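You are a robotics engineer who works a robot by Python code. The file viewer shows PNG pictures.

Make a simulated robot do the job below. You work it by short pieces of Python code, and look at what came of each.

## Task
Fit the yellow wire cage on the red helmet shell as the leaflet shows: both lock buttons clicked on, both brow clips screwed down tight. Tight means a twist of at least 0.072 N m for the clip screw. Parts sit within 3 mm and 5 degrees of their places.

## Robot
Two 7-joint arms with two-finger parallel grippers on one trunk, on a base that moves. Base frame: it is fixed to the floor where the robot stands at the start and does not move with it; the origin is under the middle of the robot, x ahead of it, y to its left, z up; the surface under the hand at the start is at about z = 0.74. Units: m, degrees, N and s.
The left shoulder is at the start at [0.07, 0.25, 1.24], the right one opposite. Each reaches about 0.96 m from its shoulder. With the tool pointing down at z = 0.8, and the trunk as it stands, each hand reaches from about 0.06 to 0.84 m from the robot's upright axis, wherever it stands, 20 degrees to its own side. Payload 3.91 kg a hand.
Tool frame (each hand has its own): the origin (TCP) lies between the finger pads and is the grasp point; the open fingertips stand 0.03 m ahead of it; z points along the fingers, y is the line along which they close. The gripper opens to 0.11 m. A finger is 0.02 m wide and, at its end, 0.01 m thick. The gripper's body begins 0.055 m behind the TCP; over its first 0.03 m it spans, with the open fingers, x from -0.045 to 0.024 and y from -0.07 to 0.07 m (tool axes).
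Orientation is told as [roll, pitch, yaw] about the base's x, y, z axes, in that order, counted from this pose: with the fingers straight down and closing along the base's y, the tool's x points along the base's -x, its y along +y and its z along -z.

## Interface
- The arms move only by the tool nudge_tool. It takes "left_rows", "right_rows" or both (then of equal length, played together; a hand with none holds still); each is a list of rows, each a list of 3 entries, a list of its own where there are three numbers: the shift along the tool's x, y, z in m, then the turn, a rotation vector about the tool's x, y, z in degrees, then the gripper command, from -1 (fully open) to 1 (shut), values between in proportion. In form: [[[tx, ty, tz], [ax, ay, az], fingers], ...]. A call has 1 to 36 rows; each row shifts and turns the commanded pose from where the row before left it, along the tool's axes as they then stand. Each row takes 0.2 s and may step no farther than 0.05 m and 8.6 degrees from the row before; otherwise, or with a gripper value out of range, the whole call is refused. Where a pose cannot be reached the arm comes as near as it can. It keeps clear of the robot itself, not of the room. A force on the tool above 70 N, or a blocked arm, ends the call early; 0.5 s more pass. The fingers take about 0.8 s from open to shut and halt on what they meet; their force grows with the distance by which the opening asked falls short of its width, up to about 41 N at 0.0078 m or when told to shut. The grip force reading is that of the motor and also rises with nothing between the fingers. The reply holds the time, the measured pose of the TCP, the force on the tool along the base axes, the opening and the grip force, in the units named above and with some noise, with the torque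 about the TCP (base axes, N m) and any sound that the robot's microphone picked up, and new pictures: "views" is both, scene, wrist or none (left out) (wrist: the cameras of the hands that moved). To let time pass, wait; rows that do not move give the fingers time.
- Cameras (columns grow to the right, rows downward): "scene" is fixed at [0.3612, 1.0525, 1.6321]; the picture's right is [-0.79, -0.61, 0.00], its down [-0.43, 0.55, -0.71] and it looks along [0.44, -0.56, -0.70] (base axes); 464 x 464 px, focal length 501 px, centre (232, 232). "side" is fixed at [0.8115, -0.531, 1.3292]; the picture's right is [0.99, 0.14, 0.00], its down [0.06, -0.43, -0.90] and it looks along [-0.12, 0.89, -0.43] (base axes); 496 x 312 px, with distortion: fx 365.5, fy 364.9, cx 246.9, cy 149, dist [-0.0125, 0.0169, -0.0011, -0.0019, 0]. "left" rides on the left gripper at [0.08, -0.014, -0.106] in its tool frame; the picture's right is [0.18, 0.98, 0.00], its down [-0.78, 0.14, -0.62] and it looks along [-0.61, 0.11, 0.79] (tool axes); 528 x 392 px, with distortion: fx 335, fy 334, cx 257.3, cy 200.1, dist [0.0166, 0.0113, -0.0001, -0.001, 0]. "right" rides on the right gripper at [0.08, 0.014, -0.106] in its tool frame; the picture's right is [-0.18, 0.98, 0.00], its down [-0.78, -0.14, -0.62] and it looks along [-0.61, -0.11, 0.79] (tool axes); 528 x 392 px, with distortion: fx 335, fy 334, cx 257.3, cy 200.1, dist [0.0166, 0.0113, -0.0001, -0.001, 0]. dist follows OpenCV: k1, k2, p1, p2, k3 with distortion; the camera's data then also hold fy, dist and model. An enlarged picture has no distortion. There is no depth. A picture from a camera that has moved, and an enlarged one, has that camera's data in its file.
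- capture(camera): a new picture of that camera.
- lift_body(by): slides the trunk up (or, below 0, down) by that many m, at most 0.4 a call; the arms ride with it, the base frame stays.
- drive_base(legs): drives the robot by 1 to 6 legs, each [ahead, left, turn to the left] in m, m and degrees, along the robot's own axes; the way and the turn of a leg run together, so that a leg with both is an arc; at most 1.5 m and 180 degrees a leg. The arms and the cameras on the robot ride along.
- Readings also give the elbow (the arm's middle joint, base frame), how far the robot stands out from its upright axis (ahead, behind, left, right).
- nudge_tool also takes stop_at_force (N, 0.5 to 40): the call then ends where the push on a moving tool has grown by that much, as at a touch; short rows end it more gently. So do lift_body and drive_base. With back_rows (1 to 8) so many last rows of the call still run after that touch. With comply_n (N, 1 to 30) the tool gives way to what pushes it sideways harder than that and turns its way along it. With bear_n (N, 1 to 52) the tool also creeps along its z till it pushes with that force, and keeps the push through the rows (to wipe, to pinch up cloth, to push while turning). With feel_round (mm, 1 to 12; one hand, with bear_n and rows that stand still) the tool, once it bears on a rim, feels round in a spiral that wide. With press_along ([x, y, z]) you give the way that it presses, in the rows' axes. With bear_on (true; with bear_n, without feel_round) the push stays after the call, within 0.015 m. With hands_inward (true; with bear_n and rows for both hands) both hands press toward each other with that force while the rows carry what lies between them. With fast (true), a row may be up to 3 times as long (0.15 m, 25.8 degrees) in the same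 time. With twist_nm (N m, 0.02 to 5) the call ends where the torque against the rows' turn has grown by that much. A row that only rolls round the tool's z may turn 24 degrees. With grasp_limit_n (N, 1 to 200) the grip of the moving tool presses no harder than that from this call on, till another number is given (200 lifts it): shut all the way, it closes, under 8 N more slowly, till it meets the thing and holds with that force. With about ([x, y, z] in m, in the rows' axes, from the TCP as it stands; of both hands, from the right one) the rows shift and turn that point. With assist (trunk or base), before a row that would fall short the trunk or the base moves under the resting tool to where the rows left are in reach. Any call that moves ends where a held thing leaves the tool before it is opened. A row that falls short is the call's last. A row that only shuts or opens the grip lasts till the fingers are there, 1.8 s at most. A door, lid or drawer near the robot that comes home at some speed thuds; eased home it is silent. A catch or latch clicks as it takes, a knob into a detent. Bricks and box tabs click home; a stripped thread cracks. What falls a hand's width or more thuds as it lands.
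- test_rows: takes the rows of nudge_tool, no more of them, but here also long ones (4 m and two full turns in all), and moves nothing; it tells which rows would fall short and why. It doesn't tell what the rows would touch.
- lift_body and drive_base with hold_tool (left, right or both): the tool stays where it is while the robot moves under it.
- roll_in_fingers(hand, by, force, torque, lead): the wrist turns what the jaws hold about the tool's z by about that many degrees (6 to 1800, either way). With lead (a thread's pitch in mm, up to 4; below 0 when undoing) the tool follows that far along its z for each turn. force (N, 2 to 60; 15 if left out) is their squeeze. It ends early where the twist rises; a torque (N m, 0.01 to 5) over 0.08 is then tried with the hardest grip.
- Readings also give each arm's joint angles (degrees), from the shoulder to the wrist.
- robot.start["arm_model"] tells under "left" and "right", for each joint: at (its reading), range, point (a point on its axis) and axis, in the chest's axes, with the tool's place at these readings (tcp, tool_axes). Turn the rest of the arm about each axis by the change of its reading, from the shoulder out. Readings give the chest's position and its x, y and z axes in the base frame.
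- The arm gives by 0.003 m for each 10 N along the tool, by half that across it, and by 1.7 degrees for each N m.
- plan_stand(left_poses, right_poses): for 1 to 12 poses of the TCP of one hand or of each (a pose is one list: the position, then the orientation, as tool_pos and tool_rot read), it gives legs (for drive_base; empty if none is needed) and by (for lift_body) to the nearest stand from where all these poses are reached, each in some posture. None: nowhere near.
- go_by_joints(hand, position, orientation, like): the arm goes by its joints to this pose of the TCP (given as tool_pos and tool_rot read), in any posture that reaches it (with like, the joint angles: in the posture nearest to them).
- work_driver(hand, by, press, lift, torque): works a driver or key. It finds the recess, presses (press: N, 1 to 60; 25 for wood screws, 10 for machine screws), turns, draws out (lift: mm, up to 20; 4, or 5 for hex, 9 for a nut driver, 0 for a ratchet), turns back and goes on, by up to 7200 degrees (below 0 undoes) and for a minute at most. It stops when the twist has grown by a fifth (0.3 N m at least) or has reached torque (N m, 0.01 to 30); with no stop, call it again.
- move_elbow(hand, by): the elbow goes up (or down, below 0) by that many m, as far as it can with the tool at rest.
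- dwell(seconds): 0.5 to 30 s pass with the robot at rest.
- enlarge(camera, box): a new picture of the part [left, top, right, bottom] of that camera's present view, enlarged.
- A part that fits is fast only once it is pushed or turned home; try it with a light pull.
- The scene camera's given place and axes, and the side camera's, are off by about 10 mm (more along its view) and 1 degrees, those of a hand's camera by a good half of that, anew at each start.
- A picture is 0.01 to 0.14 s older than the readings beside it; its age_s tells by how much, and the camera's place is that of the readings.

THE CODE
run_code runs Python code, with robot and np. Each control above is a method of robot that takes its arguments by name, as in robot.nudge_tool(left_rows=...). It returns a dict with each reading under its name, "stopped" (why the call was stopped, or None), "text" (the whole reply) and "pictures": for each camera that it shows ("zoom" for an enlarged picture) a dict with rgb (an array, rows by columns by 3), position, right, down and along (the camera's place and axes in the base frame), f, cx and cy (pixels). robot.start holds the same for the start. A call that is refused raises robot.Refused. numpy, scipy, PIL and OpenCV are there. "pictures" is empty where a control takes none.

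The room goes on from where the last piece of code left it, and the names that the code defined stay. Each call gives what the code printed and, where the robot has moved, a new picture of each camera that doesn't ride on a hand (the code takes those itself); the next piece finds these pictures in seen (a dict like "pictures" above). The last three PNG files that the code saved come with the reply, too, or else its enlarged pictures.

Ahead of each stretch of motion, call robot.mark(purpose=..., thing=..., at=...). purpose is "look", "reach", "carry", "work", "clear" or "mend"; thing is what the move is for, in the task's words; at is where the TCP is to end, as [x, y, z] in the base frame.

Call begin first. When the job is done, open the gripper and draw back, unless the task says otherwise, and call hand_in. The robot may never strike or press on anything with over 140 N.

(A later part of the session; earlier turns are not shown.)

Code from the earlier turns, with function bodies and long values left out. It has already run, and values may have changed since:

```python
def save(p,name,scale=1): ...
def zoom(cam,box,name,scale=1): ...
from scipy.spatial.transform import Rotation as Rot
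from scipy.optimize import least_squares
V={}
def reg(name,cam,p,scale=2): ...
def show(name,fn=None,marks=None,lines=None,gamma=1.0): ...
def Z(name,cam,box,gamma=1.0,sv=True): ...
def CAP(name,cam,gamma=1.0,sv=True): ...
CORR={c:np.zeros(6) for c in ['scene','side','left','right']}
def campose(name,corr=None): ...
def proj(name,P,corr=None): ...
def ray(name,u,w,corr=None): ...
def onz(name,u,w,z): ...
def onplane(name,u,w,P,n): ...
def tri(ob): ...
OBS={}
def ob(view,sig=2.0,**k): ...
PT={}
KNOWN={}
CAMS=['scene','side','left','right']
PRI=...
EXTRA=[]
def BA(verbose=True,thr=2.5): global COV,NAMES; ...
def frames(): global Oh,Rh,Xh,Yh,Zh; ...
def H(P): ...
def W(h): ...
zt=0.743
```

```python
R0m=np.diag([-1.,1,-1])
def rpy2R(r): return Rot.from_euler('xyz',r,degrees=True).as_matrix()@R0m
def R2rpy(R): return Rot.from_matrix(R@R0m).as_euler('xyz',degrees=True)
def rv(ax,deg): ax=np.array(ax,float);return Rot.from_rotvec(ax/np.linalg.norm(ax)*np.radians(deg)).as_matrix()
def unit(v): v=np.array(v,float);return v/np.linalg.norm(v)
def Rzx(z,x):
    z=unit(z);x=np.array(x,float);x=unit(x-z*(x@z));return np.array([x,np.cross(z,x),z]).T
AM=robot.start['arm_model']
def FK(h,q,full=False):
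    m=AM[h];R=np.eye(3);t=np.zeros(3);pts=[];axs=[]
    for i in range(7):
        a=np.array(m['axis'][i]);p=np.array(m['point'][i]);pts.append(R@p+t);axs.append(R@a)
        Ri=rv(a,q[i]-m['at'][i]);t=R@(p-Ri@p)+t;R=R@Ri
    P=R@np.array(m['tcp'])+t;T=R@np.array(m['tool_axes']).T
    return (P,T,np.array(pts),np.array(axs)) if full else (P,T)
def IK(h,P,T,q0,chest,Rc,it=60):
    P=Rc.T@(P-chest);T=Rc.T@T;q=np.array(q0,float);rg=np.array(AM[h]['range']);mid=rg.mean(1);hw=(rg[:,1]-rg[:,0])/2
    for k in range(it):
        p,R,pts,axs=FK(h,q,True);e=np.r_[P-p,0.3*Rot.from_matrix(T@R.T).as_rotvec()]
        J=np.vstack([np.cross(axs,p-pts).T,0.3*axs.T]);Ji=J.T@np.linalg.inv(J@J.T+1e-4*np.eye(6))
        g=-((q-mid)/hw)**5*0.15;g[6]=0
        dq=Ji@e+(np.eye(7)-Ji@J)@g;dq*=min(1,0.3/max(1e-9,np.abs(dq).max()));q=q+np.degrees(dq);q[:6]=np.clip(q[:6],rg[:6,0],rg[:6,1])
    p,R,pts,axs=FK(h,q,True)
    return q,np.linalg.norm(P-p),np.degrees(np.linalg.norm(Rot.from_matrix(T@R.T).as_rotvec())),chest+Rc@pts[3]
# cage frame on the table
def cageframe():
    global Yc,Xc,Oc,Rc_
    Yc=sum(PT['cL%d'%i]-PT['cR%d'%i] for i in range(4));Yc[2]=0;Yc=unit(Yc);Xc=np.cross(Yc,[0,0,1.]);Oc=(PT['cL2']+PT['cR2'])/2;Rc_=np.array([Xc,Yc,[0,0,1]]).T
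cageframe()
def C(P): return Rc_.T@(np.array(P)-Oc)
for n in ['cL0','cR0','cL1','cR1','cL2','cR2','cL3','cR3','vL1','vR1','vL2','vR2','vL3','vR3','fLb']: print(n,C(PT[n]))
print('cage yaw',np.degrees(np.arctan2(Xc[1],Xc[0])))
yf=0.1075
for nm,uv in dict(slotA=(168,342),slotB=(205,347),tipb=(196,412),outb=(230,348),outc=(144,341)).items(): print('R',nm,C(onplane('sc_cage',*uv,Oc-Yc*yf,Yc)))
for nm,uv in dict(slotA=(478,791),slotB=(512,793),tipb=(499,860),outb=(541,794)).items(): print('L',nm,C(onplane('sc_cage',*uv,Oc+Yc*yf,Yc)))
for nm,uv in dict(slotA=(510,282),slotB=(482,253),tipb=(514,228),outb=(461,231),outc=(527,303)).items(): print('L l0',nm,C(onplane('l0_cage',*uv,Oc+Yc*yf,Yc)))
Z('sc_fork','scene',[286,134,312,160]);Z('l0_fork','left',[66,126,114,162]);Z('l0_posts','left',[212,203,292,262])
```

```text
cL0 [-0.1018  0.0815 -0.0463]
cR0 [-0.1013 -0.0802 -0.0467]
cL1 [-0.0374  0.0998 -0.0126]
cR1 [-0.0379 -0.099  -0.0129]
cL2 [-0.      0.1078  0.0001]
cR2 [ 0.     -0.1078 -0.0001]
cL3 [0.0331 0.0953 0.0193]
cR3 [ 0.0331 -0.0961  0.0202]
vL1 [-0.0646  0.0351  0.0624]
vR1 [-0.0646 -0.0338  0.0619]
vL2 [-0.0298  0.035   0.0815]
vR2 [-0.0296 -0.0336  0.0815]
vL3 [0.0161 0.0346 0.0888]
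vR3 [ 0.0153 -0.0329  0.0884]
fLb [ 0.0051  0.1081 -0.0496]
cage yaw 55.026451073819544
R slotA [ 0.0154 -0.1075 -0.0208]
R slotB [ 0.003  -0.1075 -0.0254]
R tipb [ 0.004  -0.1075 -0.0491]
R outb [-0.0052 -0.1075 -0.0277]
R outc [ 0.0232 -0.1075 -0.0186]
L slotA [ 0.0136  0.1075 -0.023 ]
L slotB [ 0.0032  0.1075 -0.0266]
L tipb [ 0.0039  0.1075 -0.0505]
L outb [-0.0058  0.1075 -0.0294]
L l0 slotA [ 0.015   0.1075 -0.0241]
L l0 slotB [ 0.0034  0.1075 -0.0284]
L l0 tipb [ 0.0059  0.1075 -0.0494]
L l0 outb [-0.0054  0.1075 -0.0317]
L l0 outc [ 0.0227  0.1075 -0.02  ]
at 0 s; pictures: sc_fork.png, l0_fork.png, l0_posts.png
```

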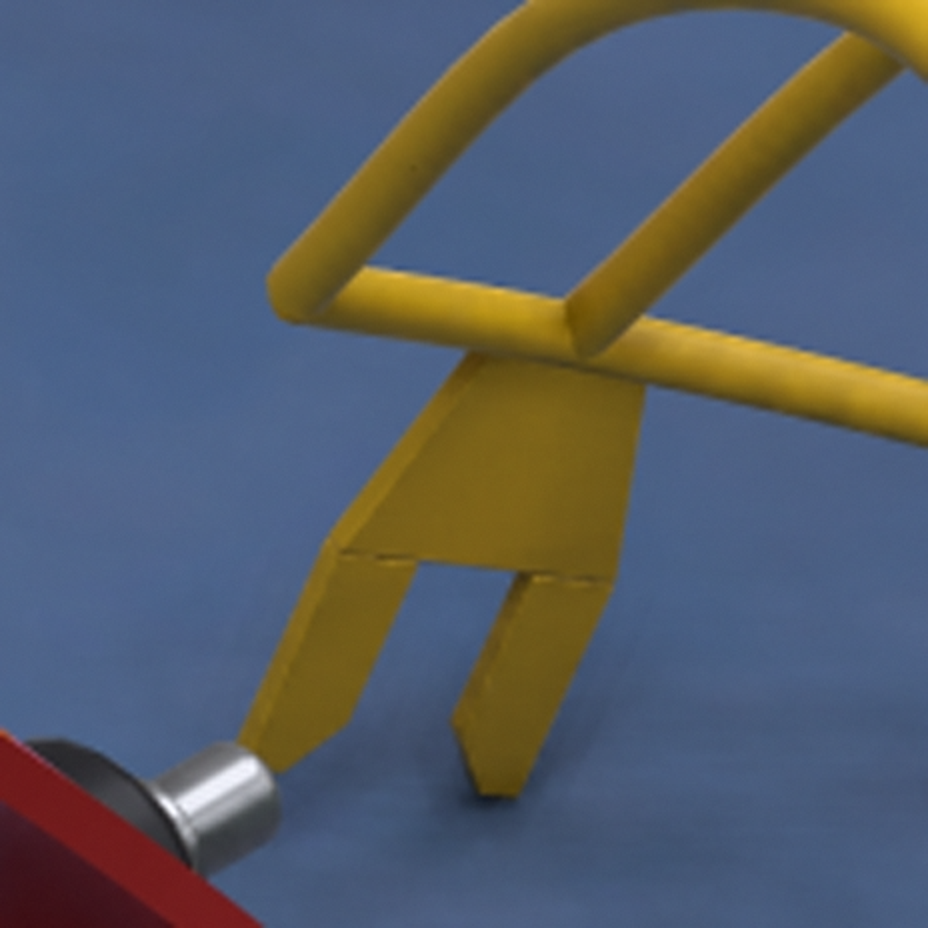

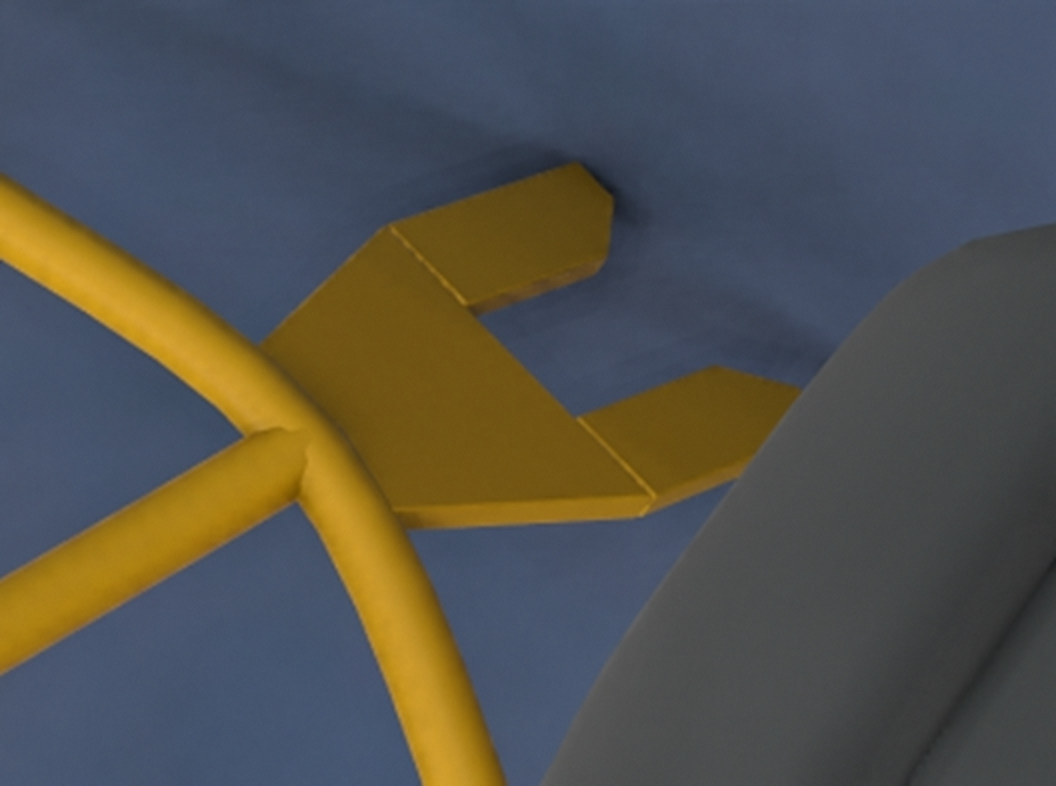

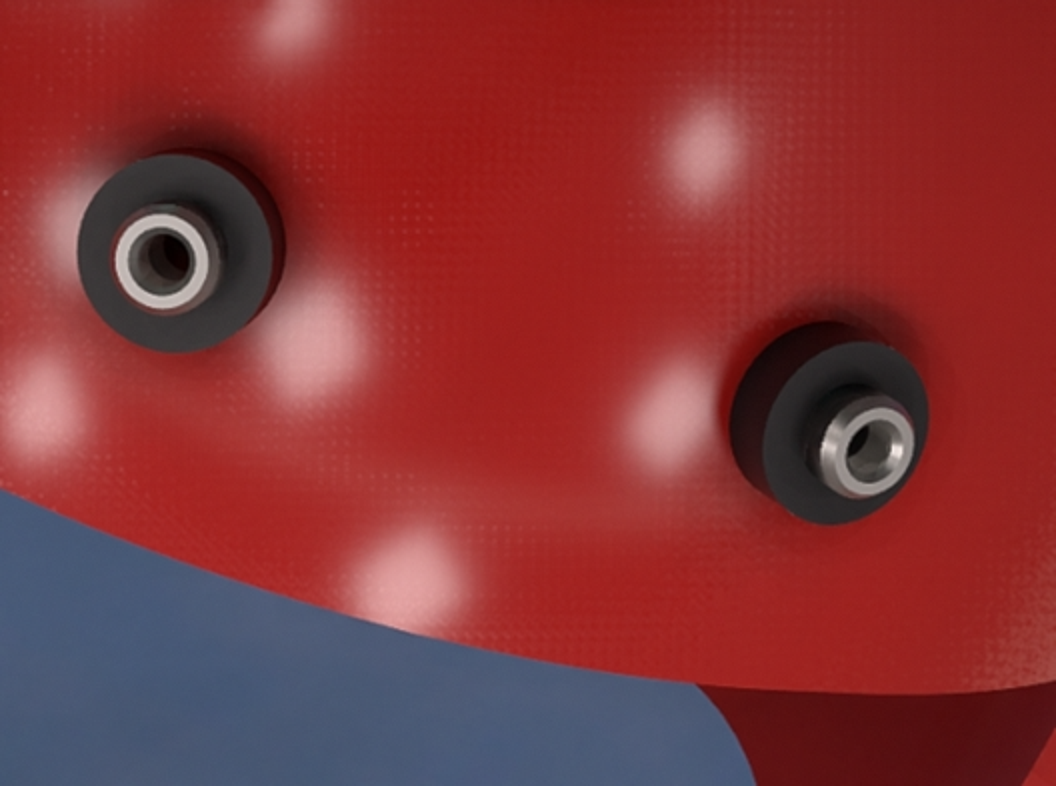

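```python
for nm,uv in dict(slotA=(416,562),slotB=(533,576),tipb0=(484,795),tipb1=(519,795),outb=(613,580),outc=(341,552),kneeb=(466,728),kneec=(349,722)).items(): print('R',nm,C(onplane('sc_fork',*uv,Oc-Yc*0.1062,Yc)))
for nm,uv in dict(slotA=(579,418),slotB=(466,305),tipb0=(613,198),tipb1=(578,162),outb=(391,226),outc=(656,497),kneeb=(602,260),kneec=(717,365)).items(): print('L',nm,C(onplane('l0_fork',*uv,Oc+Yc*0.1092,Yc)))
ob('l0_posts',2,poR=(161,261),poL=(870,451),boR=(175,253),boL=(846,432));OBS.pop(('l0_shell','poR'));OBS.pop(('l0_shell','poL'))
ob('sc_posts',2,boL=(319,646),boR=(604,465));ob('sd_posts',2,boR=(137,170))
BA(['boL','boR','poL','poR']);frames();cageframe()
for s in 'LR':
    d=H(PT['po'+s])-H(PT['bo'+s]);print(s,d,unit(d))
def HR(z,x): return Rzx(Rh@np.array(z,float),Rh@np.array(x,float))
s25,c25=np.sin(np.radians(25)),np.cos(np.radians(25))
nlf=np.array([-0.869,0,0.495]);Y_=np.array([0,1.,0])
aR=unit([-0.42,-0.3,0.85]);aL=aR*[1,-1,1]
poses={'right':[('cage',Oc+Rc_@[-0.049,0,0.078],Rzx(Rc_@[np.sin(.349),0,-np.cos(.349)],-Xc)),('cageup',W([-0.02,0,0.24]),HR([0,0,-1],[-1,0,0])),('cagepl',W([-0.02,0,0.125]),HR([0,0,-1],[-1,0,0])),
 ('b1',PT['b1']+[0,0,0.02],HR([0,0,-1],[-1,0,0])),('stR',W([0,-0.14,0]),HR([0,1,0],[-1,0,0])),('stRup',W([0,-0.14,0]),HR([0,1,0],[0,0,1])),
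 ('clip1',PT['clip1']+[0,0,0.02],HR([0,0,-1],[-1,0,0])),('poR',PT['poR']+Rh@aR*0.03,HR(-aR,[-1,0,0])),('poL',PT['poL']+Rh@aL*0.03,HR(-aL,[-1,0,0])),('scrA',PT['scrA']+[0,0,0.027],HR([0,0,-1],[-1,0,0]))],
 'left':[('b2',PT['b2']+[0,0,0.02],HR([s25,0,-c25],[-1,0,0])),('stL',W([0,0.135,0]),HR(-c25*Y_-s25*nlf,nlf)),('clip2',PT['clip2']+[0,0,0.02],HR([0,0,-1],[-1,0,0])),('poL',PT['poL']+Rh@aL*0.03,HR(-aL,[-1,0,0])),('scrB',PT['scrB']+[0,0,0.027],HR([0,0,-1],[-1,0,0]))]}
for st,zc in [((-0.62,-0.12),1.34),((-0.62,-0.12),1.42)]:
    ch=W([st[0],st[1],0]);ch[2]=zc;print('stand',st,zc,ch)
    for h in poses:
        for nm,P,T in poses[h]:
            q,e,ea,el=IK(h,P,T,AM[h]['at'],ch,Rh);print(' ',h,nm,q.round(0),round(e*1000,1),round(ea,1),H(el).round(2))
```

```text
R slotA [ 0.015  -0.1062 -0.0202]
R slotB [ 0.0031 -0.1062 -0.0245]
R tipb0 [ 0.006  -0.1062 -0.0484]
R tipb1 [ 0.0024 -0.1062 -0.0492]
R outb [-0.005  -0.1062 -0.0267]
R outc [ 0.0225 -0.1062 -0.0174]
R kneeb [ 0.0084 -0.1062 -0.0402]
R kneec [ 0.0203 -0.1062 -0.0368]
L slotA [ 0.0142  0.1092 -0.022 ]
L slotB [ 0.0024  0.1092 -0.026 ]
L tipb0 [ 0.0058  0.1092 -0.0497]
L tipb1 [ 0.002   0.1092 -0.0511]
L outb [-0.0055  0.1092 -0.0291]
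L outc [ 0.0224  0.1092 -0.0191]
L kneeb [ 0.0081  0.1092 -0.0416]
L kneec [ 0.0199  0.1092 -0.0387]
rms 0.5227875438369569
scene [ 3.7143 -6.7904  1.4389] [ 0.2644  0.8692 -0.6716] sd [5.3932 5.3024 7.8705]
side [ 7.0054 -2.0585 -0.7141] [ 0.57   -0.2215 -0.614 ] sd [5.0146 4.9185 6.2219]
left [ 3.2998 -1.0674 -1.1841] [ 0.0323  0.2467 -0.3451] sd [3.5253 2.9281 3.8098]
right [-1.3289 -0.9604  3.115 ] [-0.0445  0.1898  0.436 ] sd [3.4841 3.165  3.891 ]
boL [0.7291 0.42   1.0109] sd mm [4.  4.  4.3]
boR [0.7168 0.3561 1.0117] sd mm [3.9 3.8 4.2]
poL [0.727  0.4217 1.0153] sd mm [4.  4.  4.3]
poR [0.7146 0.3549 1.0157] sd mm [3.9 3.8 4.2]
L [-0.0023  0.0013  0.0044] [-0.4534  0.2481  0.8561]
R [-0.0019 -0.0015  0.004 ] [-0.4117 -0.3278  0.8503]
stand (-0.62, -0.12) 1.34 [0.2187 0.3603 1.34  ]
  right cage [  58.   37.  -80.   68.  -97.   56. -219.] 0.0 0.0 [-0.27 -0.6   0.21]
  right cageup [ 101.   -1.  -99.   70.  -76.   86. -110.] 0.0 0.0 [-0.16 -0.34  0.45]
  right cagepl [  89.   -2.  -99.   70.  -88.   82. -109.] 0.0 0.0 [-0.16 -0.34  0.37]
  right b1 [  50.   36.  -97.  100. -129.   68. -106.] 0.0 0.0 [-0.3  -0.59  0.16]
  right stR [  34.   19.  -44.   64.  -49.   63. -189.] 0.0 0.0 [-0.33 -0.49  0.07]
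  right stRup [  35.   20.  -46.   64.  -47.   62. -100.] 0.0 0.0 [-0.33 -0.49  0.07]
  right clip1 [  53.   34.  -96.   91. -123.   66. -115.] 0.0 0.0 [-0.28 -0.58  0.17]
  right poR [  79.   16. -101.  115. -136.   70.  -67.] 0.0 0.0 [-0.17 -0.46  0.3 ]
  right poL [  91.  -16. -112.   86. -108.   92.  -79.] 0.0 0.0 [-0.18 -0.24  0.38]
  right scrA [  46.   48.  -91.  104. -130.   67. -114.] 0.0 0.0 [-0.35 -0.65  0.18]
  left b2 [ 35.   4. -88.  85.  11. -81.  86.] 0.0 0.0 [-0.32  0.14  0.05]
  left stL [ 16.  31. -12.  79. 109. -64.  34.] 0.0 0.0 [-0.44  0.33  0.05]
  left clip2 [ 48.   0. -88.  67.  50. -76.  71.] 0.0 0.0 [-0.26  0.11  0.11]
  left poL [ 52.  55. -73. 131.  45. -67.  80.] 0.0 0.0 [-0.36  0.45  0.24]
  left scrB [ 48. -22. -86.  40.  49. -74.  67.] 0.1 0.0 [-0.28 -0.04  0.14]
stand (-0.62, -0.12) 1.42 [0.2187 0.3603 1.42  ]
  right cage [  53.   31.  -80.   56.  -96.   50. -227.] 0.0 0.0 [-0.27 -0.56  0.25]
  right cageup [  92.   -1.  -99.   71.  -85.   83. -109.] 0.0 0.0 [-0.16 -0.34  0.47]
  right cagepl [  80.   -2.  -98.   66.  -96.   79. -110.] 0.0 0.0 [-0.16 -0.33  0.39]
  right b1 [  45.   32.  -98.   87. -132.   60. -110.] 0.0 0.0 [-0.31 -0.56  0.21]
  right stR [  35.   14.  -47.   47.  -46.   69. -202.] 0.0 0.0 [-0.32 -0.45  0.15]
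  right stRup [  35.   14.  -49.   47.  -44.   68. -113.] 0.0 0.0 [-0.32 -0.45  0.15]
  right clip1 [  48.   29.  -97.   78. -125.   58. -119.] 0.0 0.0 [-0.29 -0.55  0.22]
  right poR [  69.   16. -103.  109. -146.   67.  -69.] 0.0 0.0 [-0.19 -0.46  0.31]
  right poL [  79.  -16. -114.   80. -118.   92.  -80.] 0.0 0.0 [-0.18 -0.24  0.38]
  right scrA [  41.   42.  -93.   92. -132.   59. -117.] 0.0 0.0 [-0.35 -0.63  0.22]
  left b2 [ 28.   1. -84.  71.   3. -70.  83.] 0.0 0.0 [-0.37  0.11  0.11]
  left stL [ 16.  25. -11.  67. 108. -67.  22.] 0.0 0.0 [-0.43  0.29  0.12]
  left clip2 [ 40.  -5. -84.  52.  43. -69.  63.] 0.0 0.0 [-0.3   0.08  0.16]
  left poL [ 41.  53. -72. 124.  36. -61.  77.] 0.0 0.0 [-0.38  0.43  0.27]
  left scrB [ 42. -23. -84.  23.  45. -64.  59.] 73.7 4.7 [-0.31 -0.05  0.2 ]
at 0 s; pictures: none, as the robot has not moved
```

```python
poses['right'][0]=('cage',Oc+Rc_@[-0.049,0,0.078],Rzx(Rc_@[np.sin(.349),0,-np.cos(.349)],Xc))
poses['right'][1]=('cageup',W([-0.02,0,0.24]),HR([0,0,-1],[1,0,0]))
poses['right'][2]=('cagepl',W([-0.02,0,0.125]),HR([0,0,-1],[1,0,0]))
for st,zc in [((-0.62,-0.12),1.24),((-0.62,-0.12),1.32)]:
    ch=W([st[0],st[1],0]);ch[2]=zc;print('stand',st,zc,ch)
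    for h in poses:
        for nm,P,T in poses[h]:
            q0=np.array(AM[h]['at'])
            if nm.startswith('cage'): q0[6]=20
            q,e,ea,el=IK(h,P,T,q0,ch,Rh);print(' ',h,nm,q.round(0),round(e*1000,1),round(ea,1),H(el).round(2))
print(H(V['sc0']['pos']),H(V['sd0']['pos']))
Z('sc_grip','scene',[385,90,464,175]);Z('sd_grip','side',[40,30,200,140]);Z('sc_floor','scene',[300,260,464,464])
```

```text
stand (-0.62, -0.12) 1.24 [0.2187 0.3603 1.24  ]
  right cage [ 65.  42. -78.  79. -96.  64. -33.] 0.0 0.0 [-0.27 -0.62  0.15]
  right cageup [111.  -3. -99.  66. -67.  90.  67.] 0.0 0.0 [-0.18 -0.33  0.42]
  right cagepl [ 99.  -1. -99.  70. -78.  85.  71.] 0.0 0.0 [-0.16 -0.34  0.34]
  right b1 [  59.   41.  -97.  112. -122.   75. -102.] 0.0 0.0 [-0.28 -0.62  0.12]
  right stR [  36.   23.  -42.   78.  -54.   58. -175.] 0.0 0.0 [-0.32 -0.51 -0.01]
  right stRup [ 37.  24. -44.  78. -51.  57. -86.] 0.0 0.0 [-0.32 -0.52 -0.01]
  right clip1 [  62.   39.  -95.  103. -117.   73. -111.] 0.0 0.0 [-0.27 -0.61  0.12]
  right poR [  92.   16.  -98.  119. -122.   72.  -66.] 0.0 0.0 [-0.17 -0.46  0.29]
  right poL [ 105.  -16. -109.   89.  -95.   91.  -81.] 0.0 0.0 [-0.19 -0.25  0.37]
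  right scrA [  54.   53.  -90.  117. -123.   75. -112.] 0.0 0.0 [-0.35 -0.68  0.13]
  left b2 [ 52.   5. -97.  98.  26. -89.  97.] 0.0 0.0 [-0.24  0.14  0.03]
  left stL [ 19.  38. -14.  91. 110. -60.  48.] 0.0 0.0 [-0.43  0.37 -0.02]
  left clip2 [ 60.   4. -93.  81.  61. -81.  80.] 0.0 0.0 [-0.21  0.13  0.08]
  left poL [ 70.  56. -74. 135.  60. -73.  83.] 0.0 0.0 [-0.33  0.45  0.2 ]
  left scrB [ 59. -17. -91.  58.  61. -81.  77.] 0.0 0.0 [-0.23 -0.    0.09]
stand (-0.62, -0.12) 1.32 [0.2187 0.3603 1.32  ]
  right cage [ 59.  38. -78.  71. -98.  58. -38.] 0.0 0.0 [-0.27 -0.6   0.19]
  right cageup [103.  -2. -99.  70. -74.  86.  70.] 0.0 0.0 [-0.17 -0.34  0.45]
  right cagepl [ 91.  -1. -98.  70. -86.  82.  71.] 0.0 0.0 [-0.16 -0.34  0.36]
  right b1 [  52.   37.  -97.  103. -128.   70. -105.] 0.0 0.0 [-0.3  -0.6   0.15]
  right stR [  34.   20.  -44.   68.  -50.   62. -186.] 0.0 0.0 [-0.33 -0.49  0.05]
  right stRup [ 35.  21. -46.  68. -48.  61. -97.] 0.0 0.0 [-0.33 -0.5   0.06]
  right clip1 [  55.   36.  -96.   94. -122.   67. -114.] 0.0 0.0 [-0.28 -0.59  0.16]
  right poR [  81.   16. -101.  116. -133.   71.  -67.] 0.0 0.0 [-0.17 -0.46  0.3 ]
  right poL [  94.  -16. -111.   87. -105.   92.  -79.] 0.0 0.0 [-0.18 -0.24  0.38]
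  right scrA [  47.   49.  -91.  107. -129.   68. -114.] 0.0 0.0 [-0.35 -0.66  0.17]
  left b2 [ 38.   5. -89.  88.  13. -83.  88.] 0.0 0.0 [-0.31  0.14  0.04]
  left stL [ 16.  32. -13.  82. 109. -63.  37.] 0.0 0.0 [-0.44  0.34  0.04]
  left clip2 [ 50.   1. -89.  71.  52. -77.  73.] 0.0 0.0 [-0.25  0.12  0.1 ]
  left poL [ 56.  55. -73. 132.  48. -69.  80.] 0.0 0.0 [-0.35  0.45  0.23]
  left scrB [ 50. -20. -87.  45.  51. -76.  69.] 0.0 0.0 [-0.27 -0.03  0.12]
[-0.6056  0.5865  0.6705] [ 0.1249 -0.8888  0.3676]
at 0 s; pictures: sc_grip.png, sd_grip.png, sc_floor.png
```

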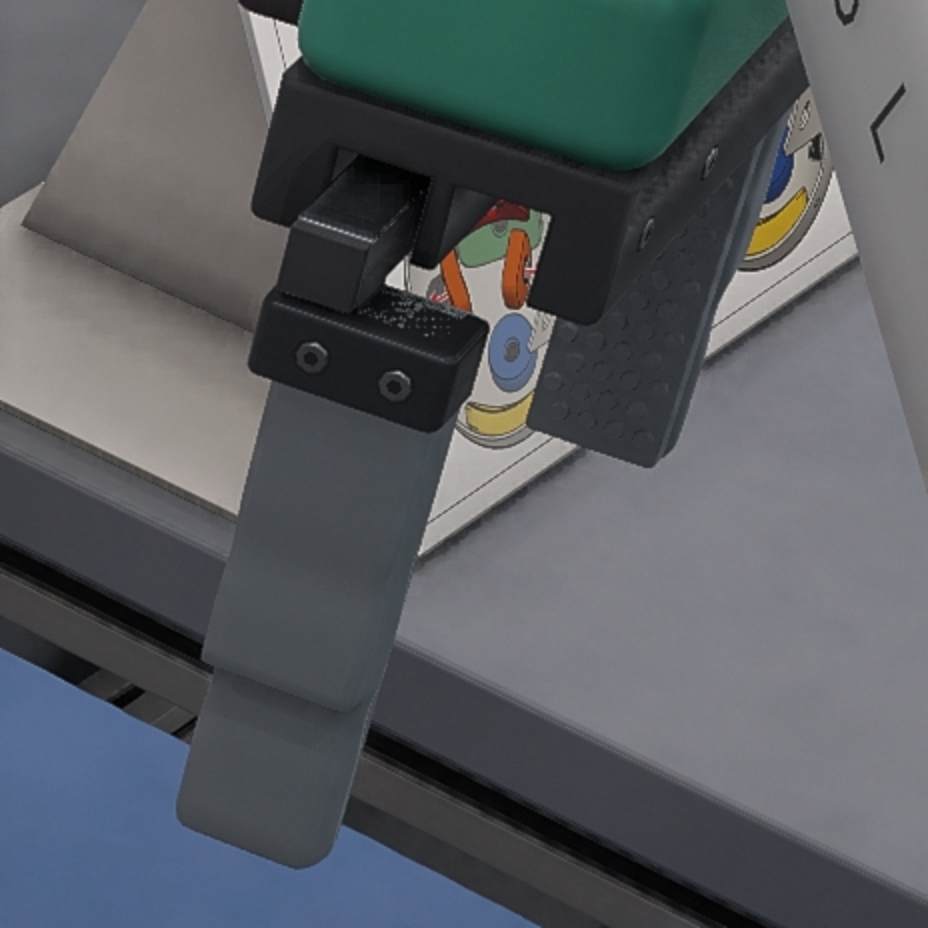

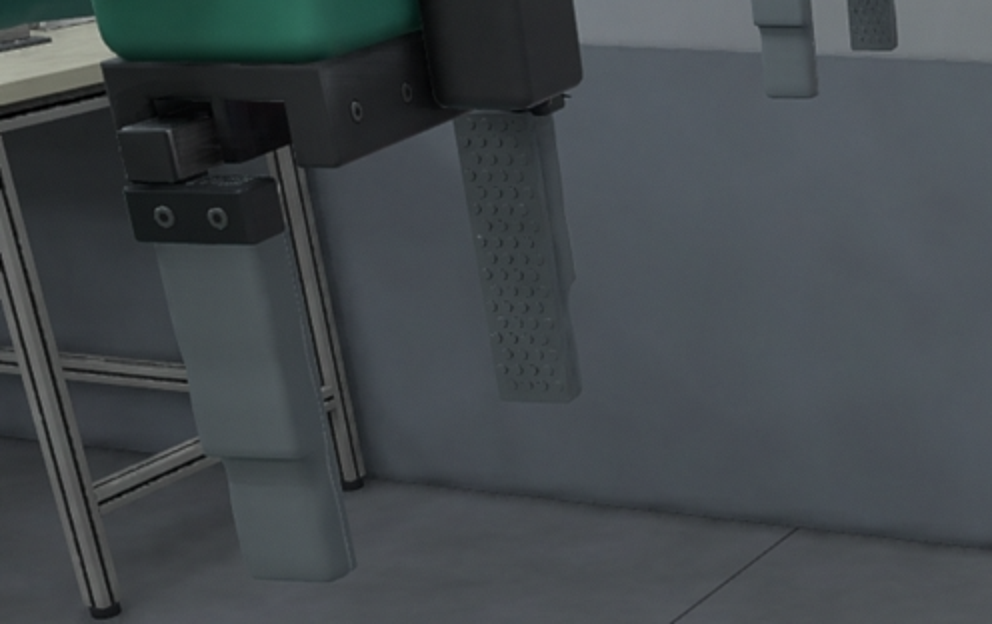

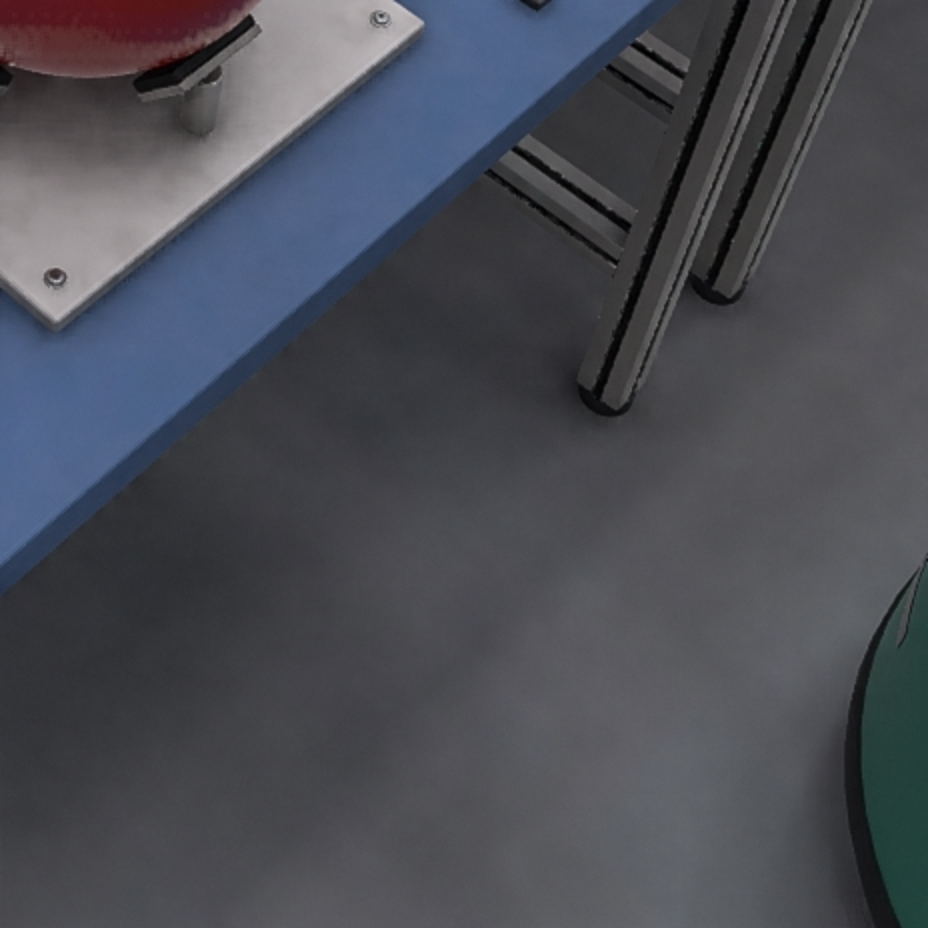

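```python
RD=robot.start
def tool(h,rd=None):
    rd=rd or RD;return np.array(rd[h+'_tool_pos'],float),rpy2R(rd[h+'_tool_rot'])
def snap(rd): return {h:(*tool(h,rd),rd[h+'_finger_gap']) for h in ['left','right']}
for n in V: V[n]['hands']=snap(RD)
_reg=reg
def Z(name,cam,box,gamma=1.0,sv=True):
    global RD
    r=robot.enlarge(camera=cam,box=[float(b) for b in box]);reg(name,cam,r['pictures']['zoom'])
    if 'left_tool_pos' in r: RD=r
    V[name]['hands']=snap(RD)
    if sv: show(name,gamma=gamma)
def CAP(name,cam,gamma=1.0,sv=True):
    global RD
    r=robot.capture(camera=cam);reg(name,cam,r['pictures'][cam])
    if 'left_tool_pos' in r: RD=r
    V[name]['hands']=snap(RD)
    if sv: show(name,gamma=gamma)
r=robot.capture(camera='left');print(r.keys())
Z('l0_f1','left',[100,125,164,173],gamma=0.6);Z('l0_f2','left',[335,165,399,213],gamma=0.6);Z('r0_f1','right',[115,155,179,203],gamma=0.6)
```

```text
dict_keys(['stopped', 'text', 'taken', 'pictures'])
at 0 s; pictures: l0_f1.png, l0_f2.png, r0_f1.png
```

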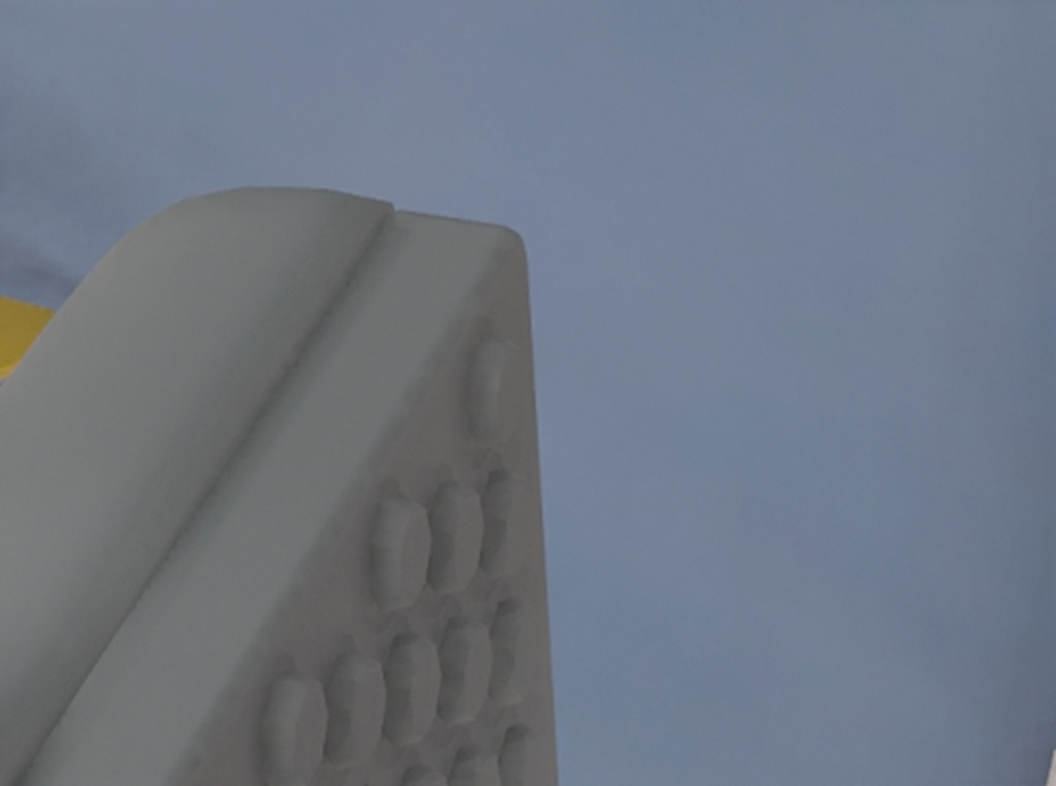

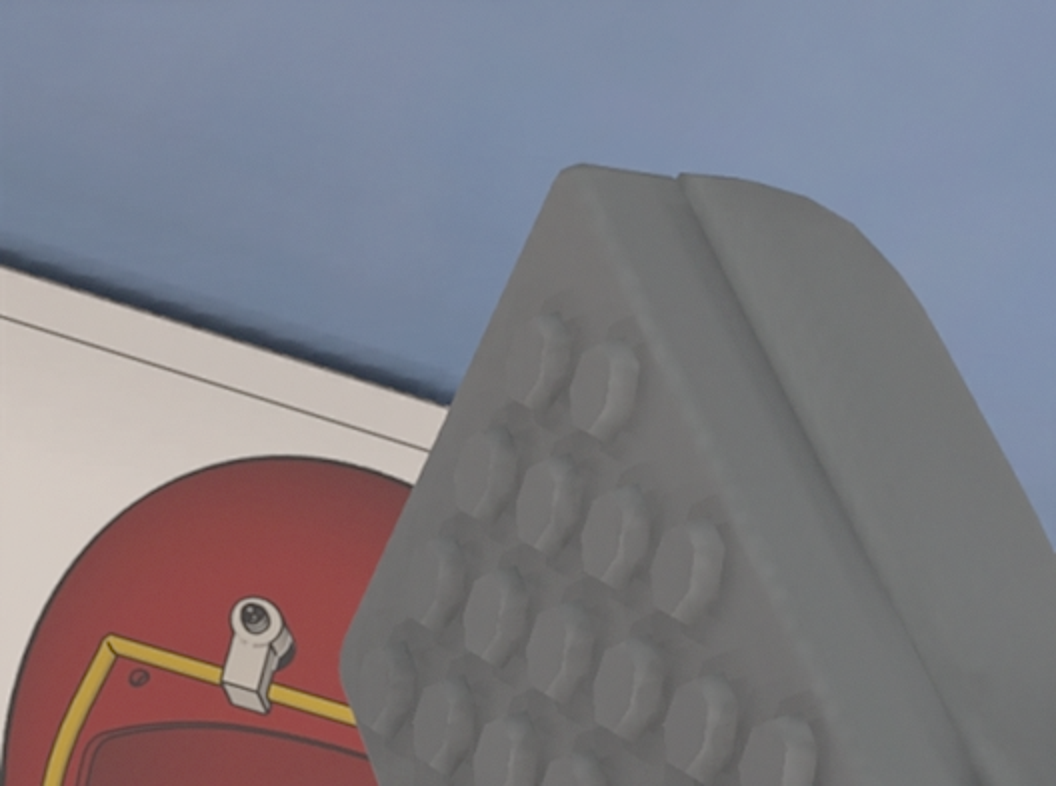

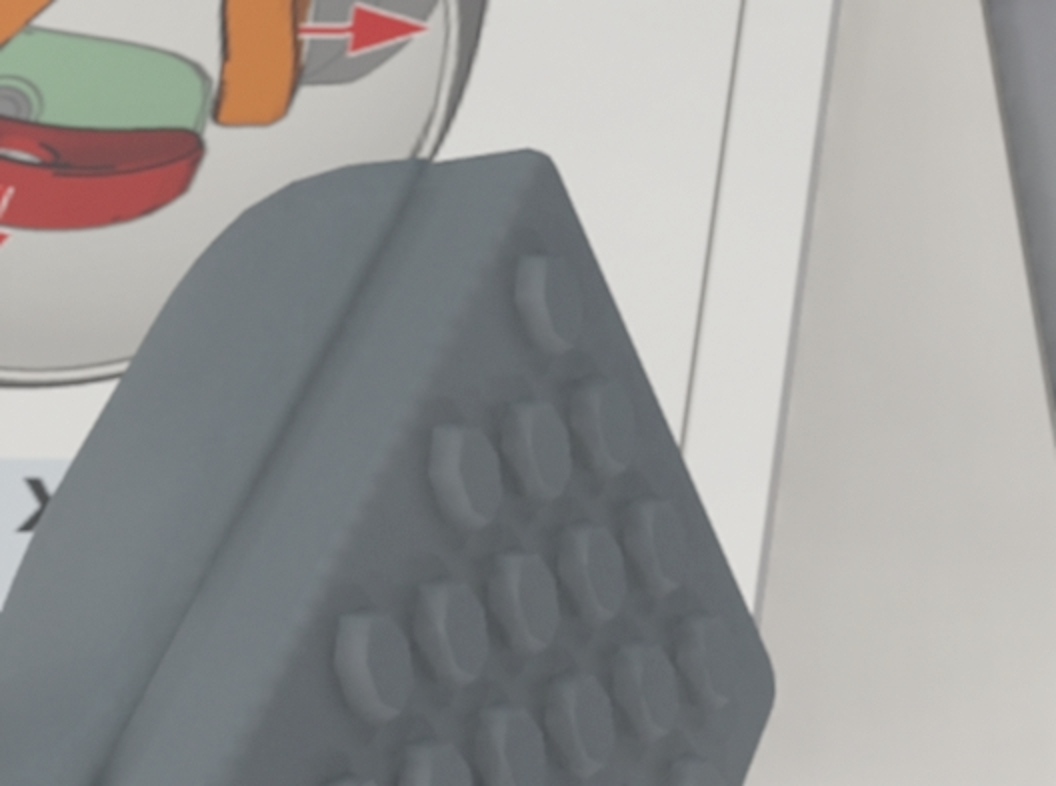

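```python
Z('r0_f2','right',[375,118,439,166],gamma=0.6);Z('sd_f','side',[110,80,150,105],gamma=0.6);Z('sd_fl','side',[160,28,200,53],gamma=0.6)
```

```text
at 0 s; pictures: r0_f2.png, sd_f.png, sd_fl.png
```

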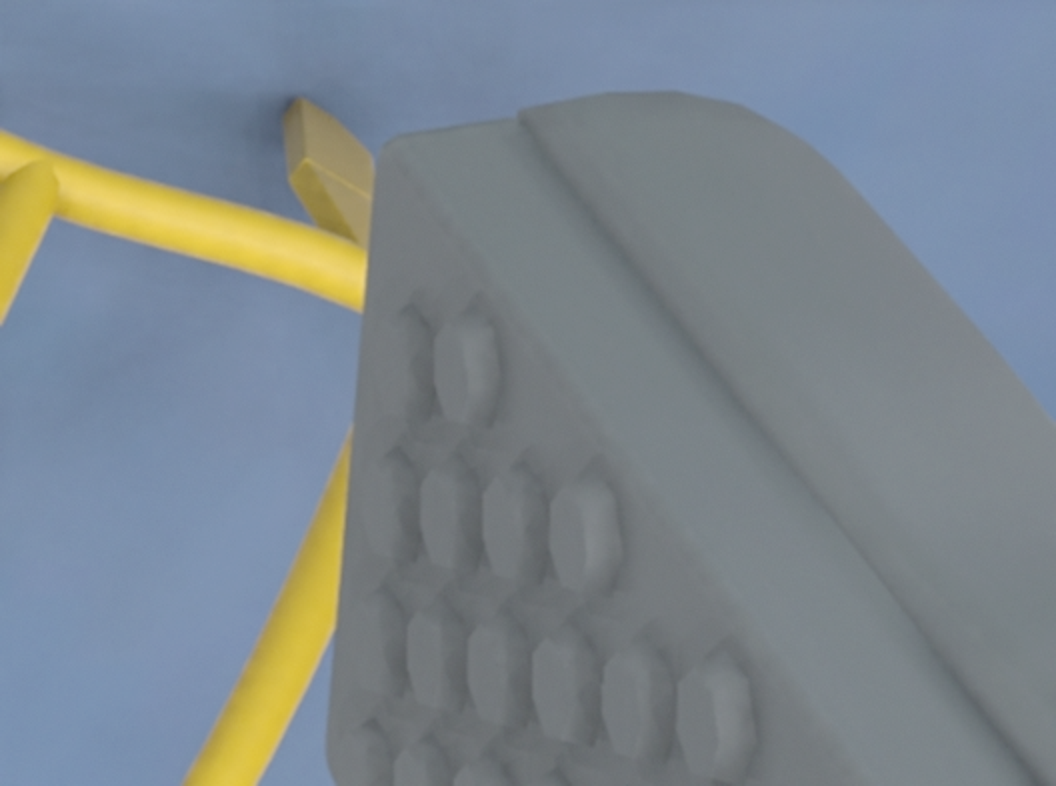

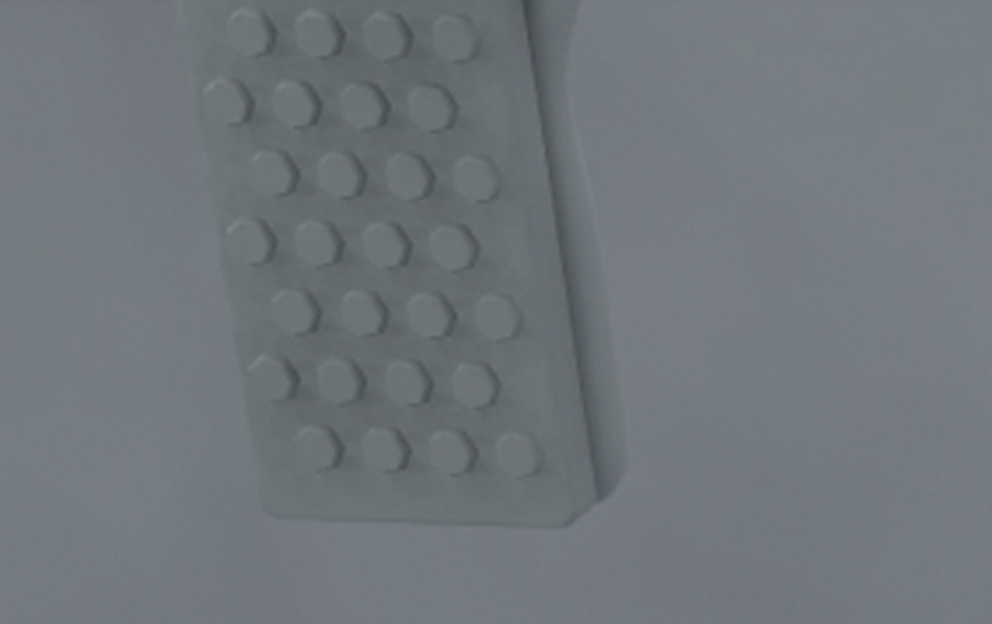

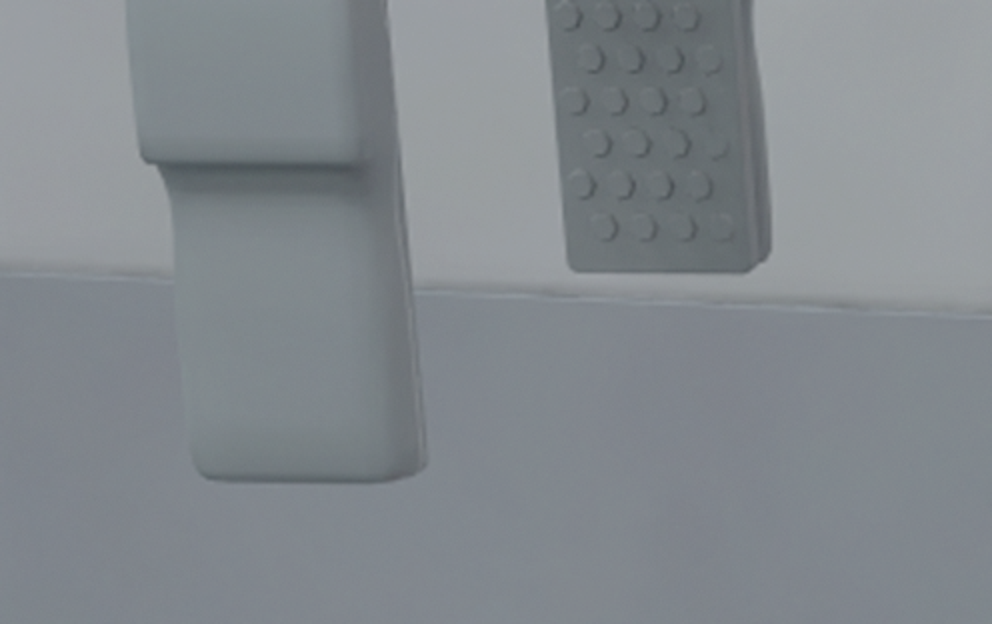

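```python
TOBS={}
def tob(view,h,sy,sx,uv,sig): TOBS[(view,h,sy,sx)]=(uv[0],uv[1],sig)
tob('l0_f1','left',-1,1,(524,232),8);tob('l0_cage','left',-1,-1,(736,442),4)
tob('l0_f2','left',1,1,(567,162),8);tob('l0_f2','left',1,-1,(336,666),8)
tob('r0_f1','right',-1,1,(545,147),8);tob('r0_f1','right',-1,-1,(780,688),8)
tob('r0_f2','right',1,1,(378,140),8);tob('r0_f2','right',1,-1,(326,762),8)
tob('sd_f','right',1,1,(264,516),7);tob('sd_f','right',1,-1,(574,528),7)
tob('sd_fl','left',1,1,(568,271),5);tob('sd_fl','left',1,-1,(753,273),5)
tob('sc_grip','left',-1,-1,(524,428),3);tob('sc_grip','left',-1,1,(655,469),3)
FP=np.array([0.01,0.0,0.03]);FP0=FP.copy();FPS=np.array([0.001,0.001,0.001])
def tipP(view,h,sy,sx,fp):
    p,R,g=V[view]['hands'][h];return p+R@np.array([sx*fp[0],sy*(g/2+fp[1]),fp[2]])
from scipy.sparse import lil_matrix
def BA(verbose=True,thr=2.5):
    global COV,NAMES,FP
    names=sorted({n for (_,n) in OBS if sum(1 for (v,m) in OBS if m==n)>=2 or n in KNOWN})
    for n in names:
        if n not in PT: PT[n]=KNOWN[n][0].copy() if n in KNOWN else tri([(v,*OBS[(v,m)][:2]) for (v,m) in OBS if m==n])
    keys=[k for k in OBS if k[1] in names];tk=list(TOBS)
    idx={n:i for i,n in enumerate(names)}
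    grp=sorted({V[v].get('grp') for v in [k[0] for k in keys] if V[v].get('grp') and V[v]['cam'] in('left','right')});gi={g:i for i,g in enumerate(grp)}
    n0=27;n1=n0+3*len(names)
    def un(x): return {c:x[6*i:6*i+6] for i,c in enumerate(CAMS)},x[24:27],x[n0:n1].reshape(-1,3),x[n1:].reshape(-1,6)
    def res(x):
        c,fp,P,G=un(x);r=[];cache={}
        def pj(v,X,useg=True):
            if (v,useg) not in cache:
                cc=c
                if useg and V[v].get('grp') in gi: cc=dict(c);cc[V[v]['cam']]=c[V[v]['cam']]+G[gi[V[v]['grp']]]
                cache[(v,useg)]=campose(v,cc)
            pos,R=cache[(v,useg)];w=V[v];q=R@(X-pos)
            if w['dist'] is not None: return proj(v,X,c)
            return np.array([(w['f']*q[0]/q[2]+w['cx'])*w['s'],(w['fy']*q[1]/q[2]+w['cy'])*w['s']])
        for (v,n) in keys:
            u,w,s=OBS[(v,n)];r.append((pj(v,P[idx[n]])-(u,w))/s)
        for k in tk:
            u,w,s=TOBS[k];r.append((pj(k[0],tipP(*k,fp),False)-(u,w))/s)
        for k in CAMS: r.append(c[k]/PRI[k])
        r.append((fp-FP0)/FPS);r.append((G/GS).ravel())
        for n in names:
            if n in KNOWN: r.append((P[idx[n]]-KNOWN[n][0])/KNOWN[n][1])
        D={n:P[idx[n]] for n in names}
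        for f in EXTRA: r.append(np.atleast_1d(f(D)))
        return np.concatenate(r)
    x0=np.concatenate([CORR[c] for c in CAMS]+[FP]+[PT[n] for n in names]+[np.zeros(6*len(grp))])
    s=least_squares(res,x0,loss='soft_l1',f_scale=1.5,x_scale=0.001,max_nfev=25)
    c,fp,P,G=un(s.x);FP=fp.copy()
    for k in CAMS: CORR[k]=c[k].copy()
    for n in names: PT[n]=P[idx[n]].copy()
    COV=np.linalg.inv(s.jac.T@s.jac);sd=np.sqrt(np.diag(COV));NAMES=names
    r=res(s.x);allk=keys+tk
    print('rms',np.sqrt(np.mean(r[:2*len(allk)]**2)),'FP',FP*1000)
    for i,k in enumerate(allk):
        if np.hypot(*r[2*i:2*i+2])>thr: print('  big',k,r[2*i:2*i+2]*(OBS[k] if k in OBS else TOBS[k])[2])
    for i,k in enumerate(CAMS): print(k,(CORR[k][:3]*1000).round(2),np.degrees(CORR[k][3:]).round(2),'sd',(sd[6*i:6*i+3]*1000).round(1))
    for g in grp: print(' grp',g,(G[gi[g],:3]*1000).round(2),np.degrees(G[gi[g],3:]).round(3))
    if verbose:
        for n in names:
            if verbose is True or n in verbose: print(n,PT[n],'sd mm',(sd[n0+3*idx[n]:n0+3+3*idx[n]]*1000).round(1))
GS=np.array([.0002,.0002,.0002,.0008,.0008,.0008])
for n in V:
    if V[n]['cam'] in('left','right'): V[n]['grp']=n[:2]
BA(['stL','stR','poL','poR','b1','b2','vL2','vR2','fLb']);frames();cageframe()
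for n in ['l0_tray','l0_shell','l0_f1','l0_f2','r0_tray','r0_f2']: print(n,V[n]['pos'],V[n]['R'][2])
print(tool('left'),robot.capture(camera='left')['text'])
```

```text
rms 0.5310089548351753 FP [ 9.6991  0.6688 29.7746]
scene [ 9.16 -2.69 -1.16] [ 0.26  0.94 -0.6 ] sd [2.1 1.9 3.5]
side [ 5.32  2.76 -2.68] [ 0.41  0.   -0.59] sd [1.8 1.5 2.6]
left [ 2.61 -7.84 -5.12] [ 0.14  0.09 -0.24] sd [0.4 0.9 1.3]
right [-4.52 -3.03  1.61] [-0.25  0.13  0.58] sd [0.5 0.9 1.3]
 grp l0 [0.06 0.05 0.02] [ 0.011 -0.008 -0.004]
 grp r0 [-0.   -0.01  0.  ] [-0.004  0.001  0.002]
b1 [0.6084 0.1312 0.7616] sd mm [1.8 0.8 1.8]
b2 [0.6221 0.178  0.7613] sd mm [1.8 0.8 1.8]
fLb [0.7813 0.0986 0.7402] sd mm [2.3 1.3 2.4]
poL [0.7215 0.4215 1.0131] sd mm [1.  0.7 1.4]
poR [0.7092 0.3543 1.0134] sd mm [1.  0.5 1.4]
stL [0.8663 0.4839 0.9591] sd mm [1.5 1.2 2. ]
stR [0.8238 0.2473 0.96  ] sd mm [1.4 0.8 1.7]
vL2 [0.8217 0.0277 0.8716] sd mm [1.8 1.  2. ]
vR2 [ 0.8783 -0.0115  0.8714] sd mm [2.  1.1 2.1]
l0_tray [0.4528 0.3452 1.3076] [ 0.6045  0.1097 -0.789 ]
l0_shell [0.4528 0.3452 1.3076] [ 0.6045  0.1097 -0.789 ]
l0_f1 [0.4528 0.3452 1.3076] [ 0.6045  0.1097 -0.789 ]
l0_f2 [0.4528 0.3452 1.3076] [ 0.6045  0.1097 -0.789 ]
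r0_tray [ 0.491  -0.0832  1.2909] [ 0.6056 -0.1112 -0.7879]
r0_f2 [ 0.491  -0.0832  1.2909] [ 0.6056 -0.1112 -0.7879]
(array([0.5321, 0.3595, 1.202 ]), array([[-1.    , -0.    , -0.0017],
       [-0.    ,  1.    , -0.0017],
       [ 0.0017, -0.0017, -1.    ]])) taken
at 0 s; pictures: none, as the robot has not moved
```

```python
def rep(r,hs=('left','right')):
    global RD
    RD=r
    print('t',r['clock'],'stopped',r['stopped'])
    for h in hs: print(h,'H',H(r[h+'_tool_pos']),'rot',r[h+'_tool_rot'],'F_H',Rh.T@np.array(r[h+'_force']),'M_H',Rh.T@np.array(r[h+'_ft_torque']),'gap',r[h+'_finger_gap'],'grip',r[h+'_grip_force'],'q',r[h+'_joint angles'])
    known=['clock','left_','right_','trunk travel','robot x','stands out','chest']
    for l in r['text'].split('\n'):
        if not any(l.startswith(k) for k in known): print('  >',l)
tg=W([-0.62,-0.12,0])[:2];x,y,hd=RD['robot x, y, heading'];th=np.arctan2(Xh[1],Xh[0])-np.radians(hd)
M=np.array([[np.sin(th),-(1-np.cos(th))],[1-np.cos(th),np.sin(th)]])/th
al=np.linalg.solve(M,tg-[x,y]);print(al,np.degrees(th))
robot.mark(purpose='reach',thing='yellow wire cage',at=list(Oc+Rc_@[-0.049,0,0.078]))
r=robot.drive_base(legs=[[float(al[0]),float(al[1]),float(np.degrees(th))]]);rep(r);print(r['robot x, y, heading'],r['chest position'])
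```

```text
[0.1845 0.3759] -10.076859603840465
t 3.2 stopped None
left H [-0.0852  0.2461  0.2418] rot [-0.1, 0.1, -10.0] F_H [ 0.5628 -0.3054  0.3   ] M_H [ 0.0126  0.0429 -0.02  ] gap 0.1101 grip 0.1 q [85.7, 60.2, -60.5, 106.4, 95.5, -115.2, 46.9]
right H [-0.0454 -0.209   0.2257] rot [-0.1, 0.1, -10.1] F_H [-0.1161  0.0808 -0.4   ] M_H [ 0.0626 -0.0091 -0.01  ] gap 0.1099 grip 0.1 q [85.5, 25.7, -63.2, 98.1, -90.8, 115.2, -108.9]
[0.2165, 0.3594, -10.2] [0.2229, 0.3607, 1.2397]
at 3 s; pictures: scene, side
```

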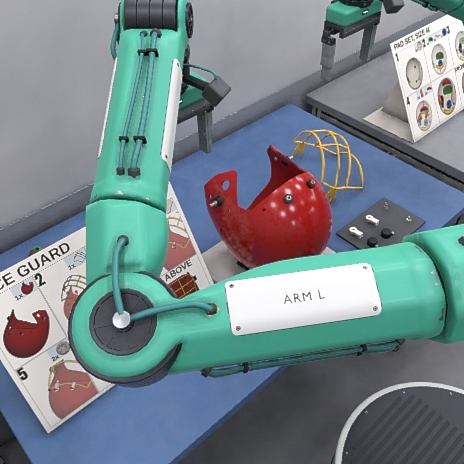

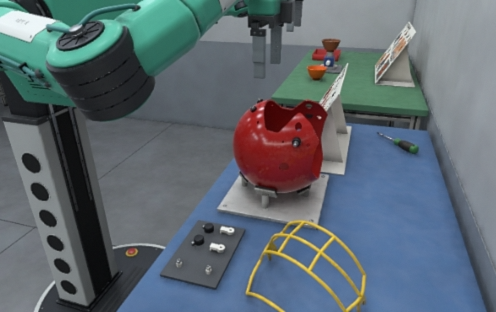

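```python
GRP={'left':'l0','right':'r0'}
_Z=Z;_CAP=CAP
def Z(name,cam,box,gamma=1.0,sv=True):
    _Z(name,cam,box,gamma,sv)
    if cam in GRP: V[name]['grp']=name.split('_')[0]
def CAP(name,cam,gamma=1.0,sv=True):
    _CAP(name,cam,gamma,sv)
    if cam in GRP: V[name]['grp']=name.split('_')[0]
def ZP(name,cam,pts,w,gamma=1.0,marks=None,sv=True):
    # enlarge about world points; w = box width in camera pixels
    CAP('_tmp',cam,sv=False);V['_tmp']['s']=1
    c=np.mean([proj('_tmp',p) for p in np.atleast_2d(pts)],0);Hh,Ww=V['_tmp']['rgb'].shape[:2];hh=w*Hh/Ww
    l=np.clip(c[0]-w/2,0,Ww-w);t=np.clip(c[1]-hh/2,0,Hh-hh)
    Z(name,cam,[round(l),round(t),round(l+w),round(t+hh)],gamma,sv=False)
    if sv: show(name,marks=marks,gamma=gamma)
CAP('l1_full','left');CAP('r1_full','right')
```

```text
at 3 s; pictures: l1_full.png, r1_full.png
```

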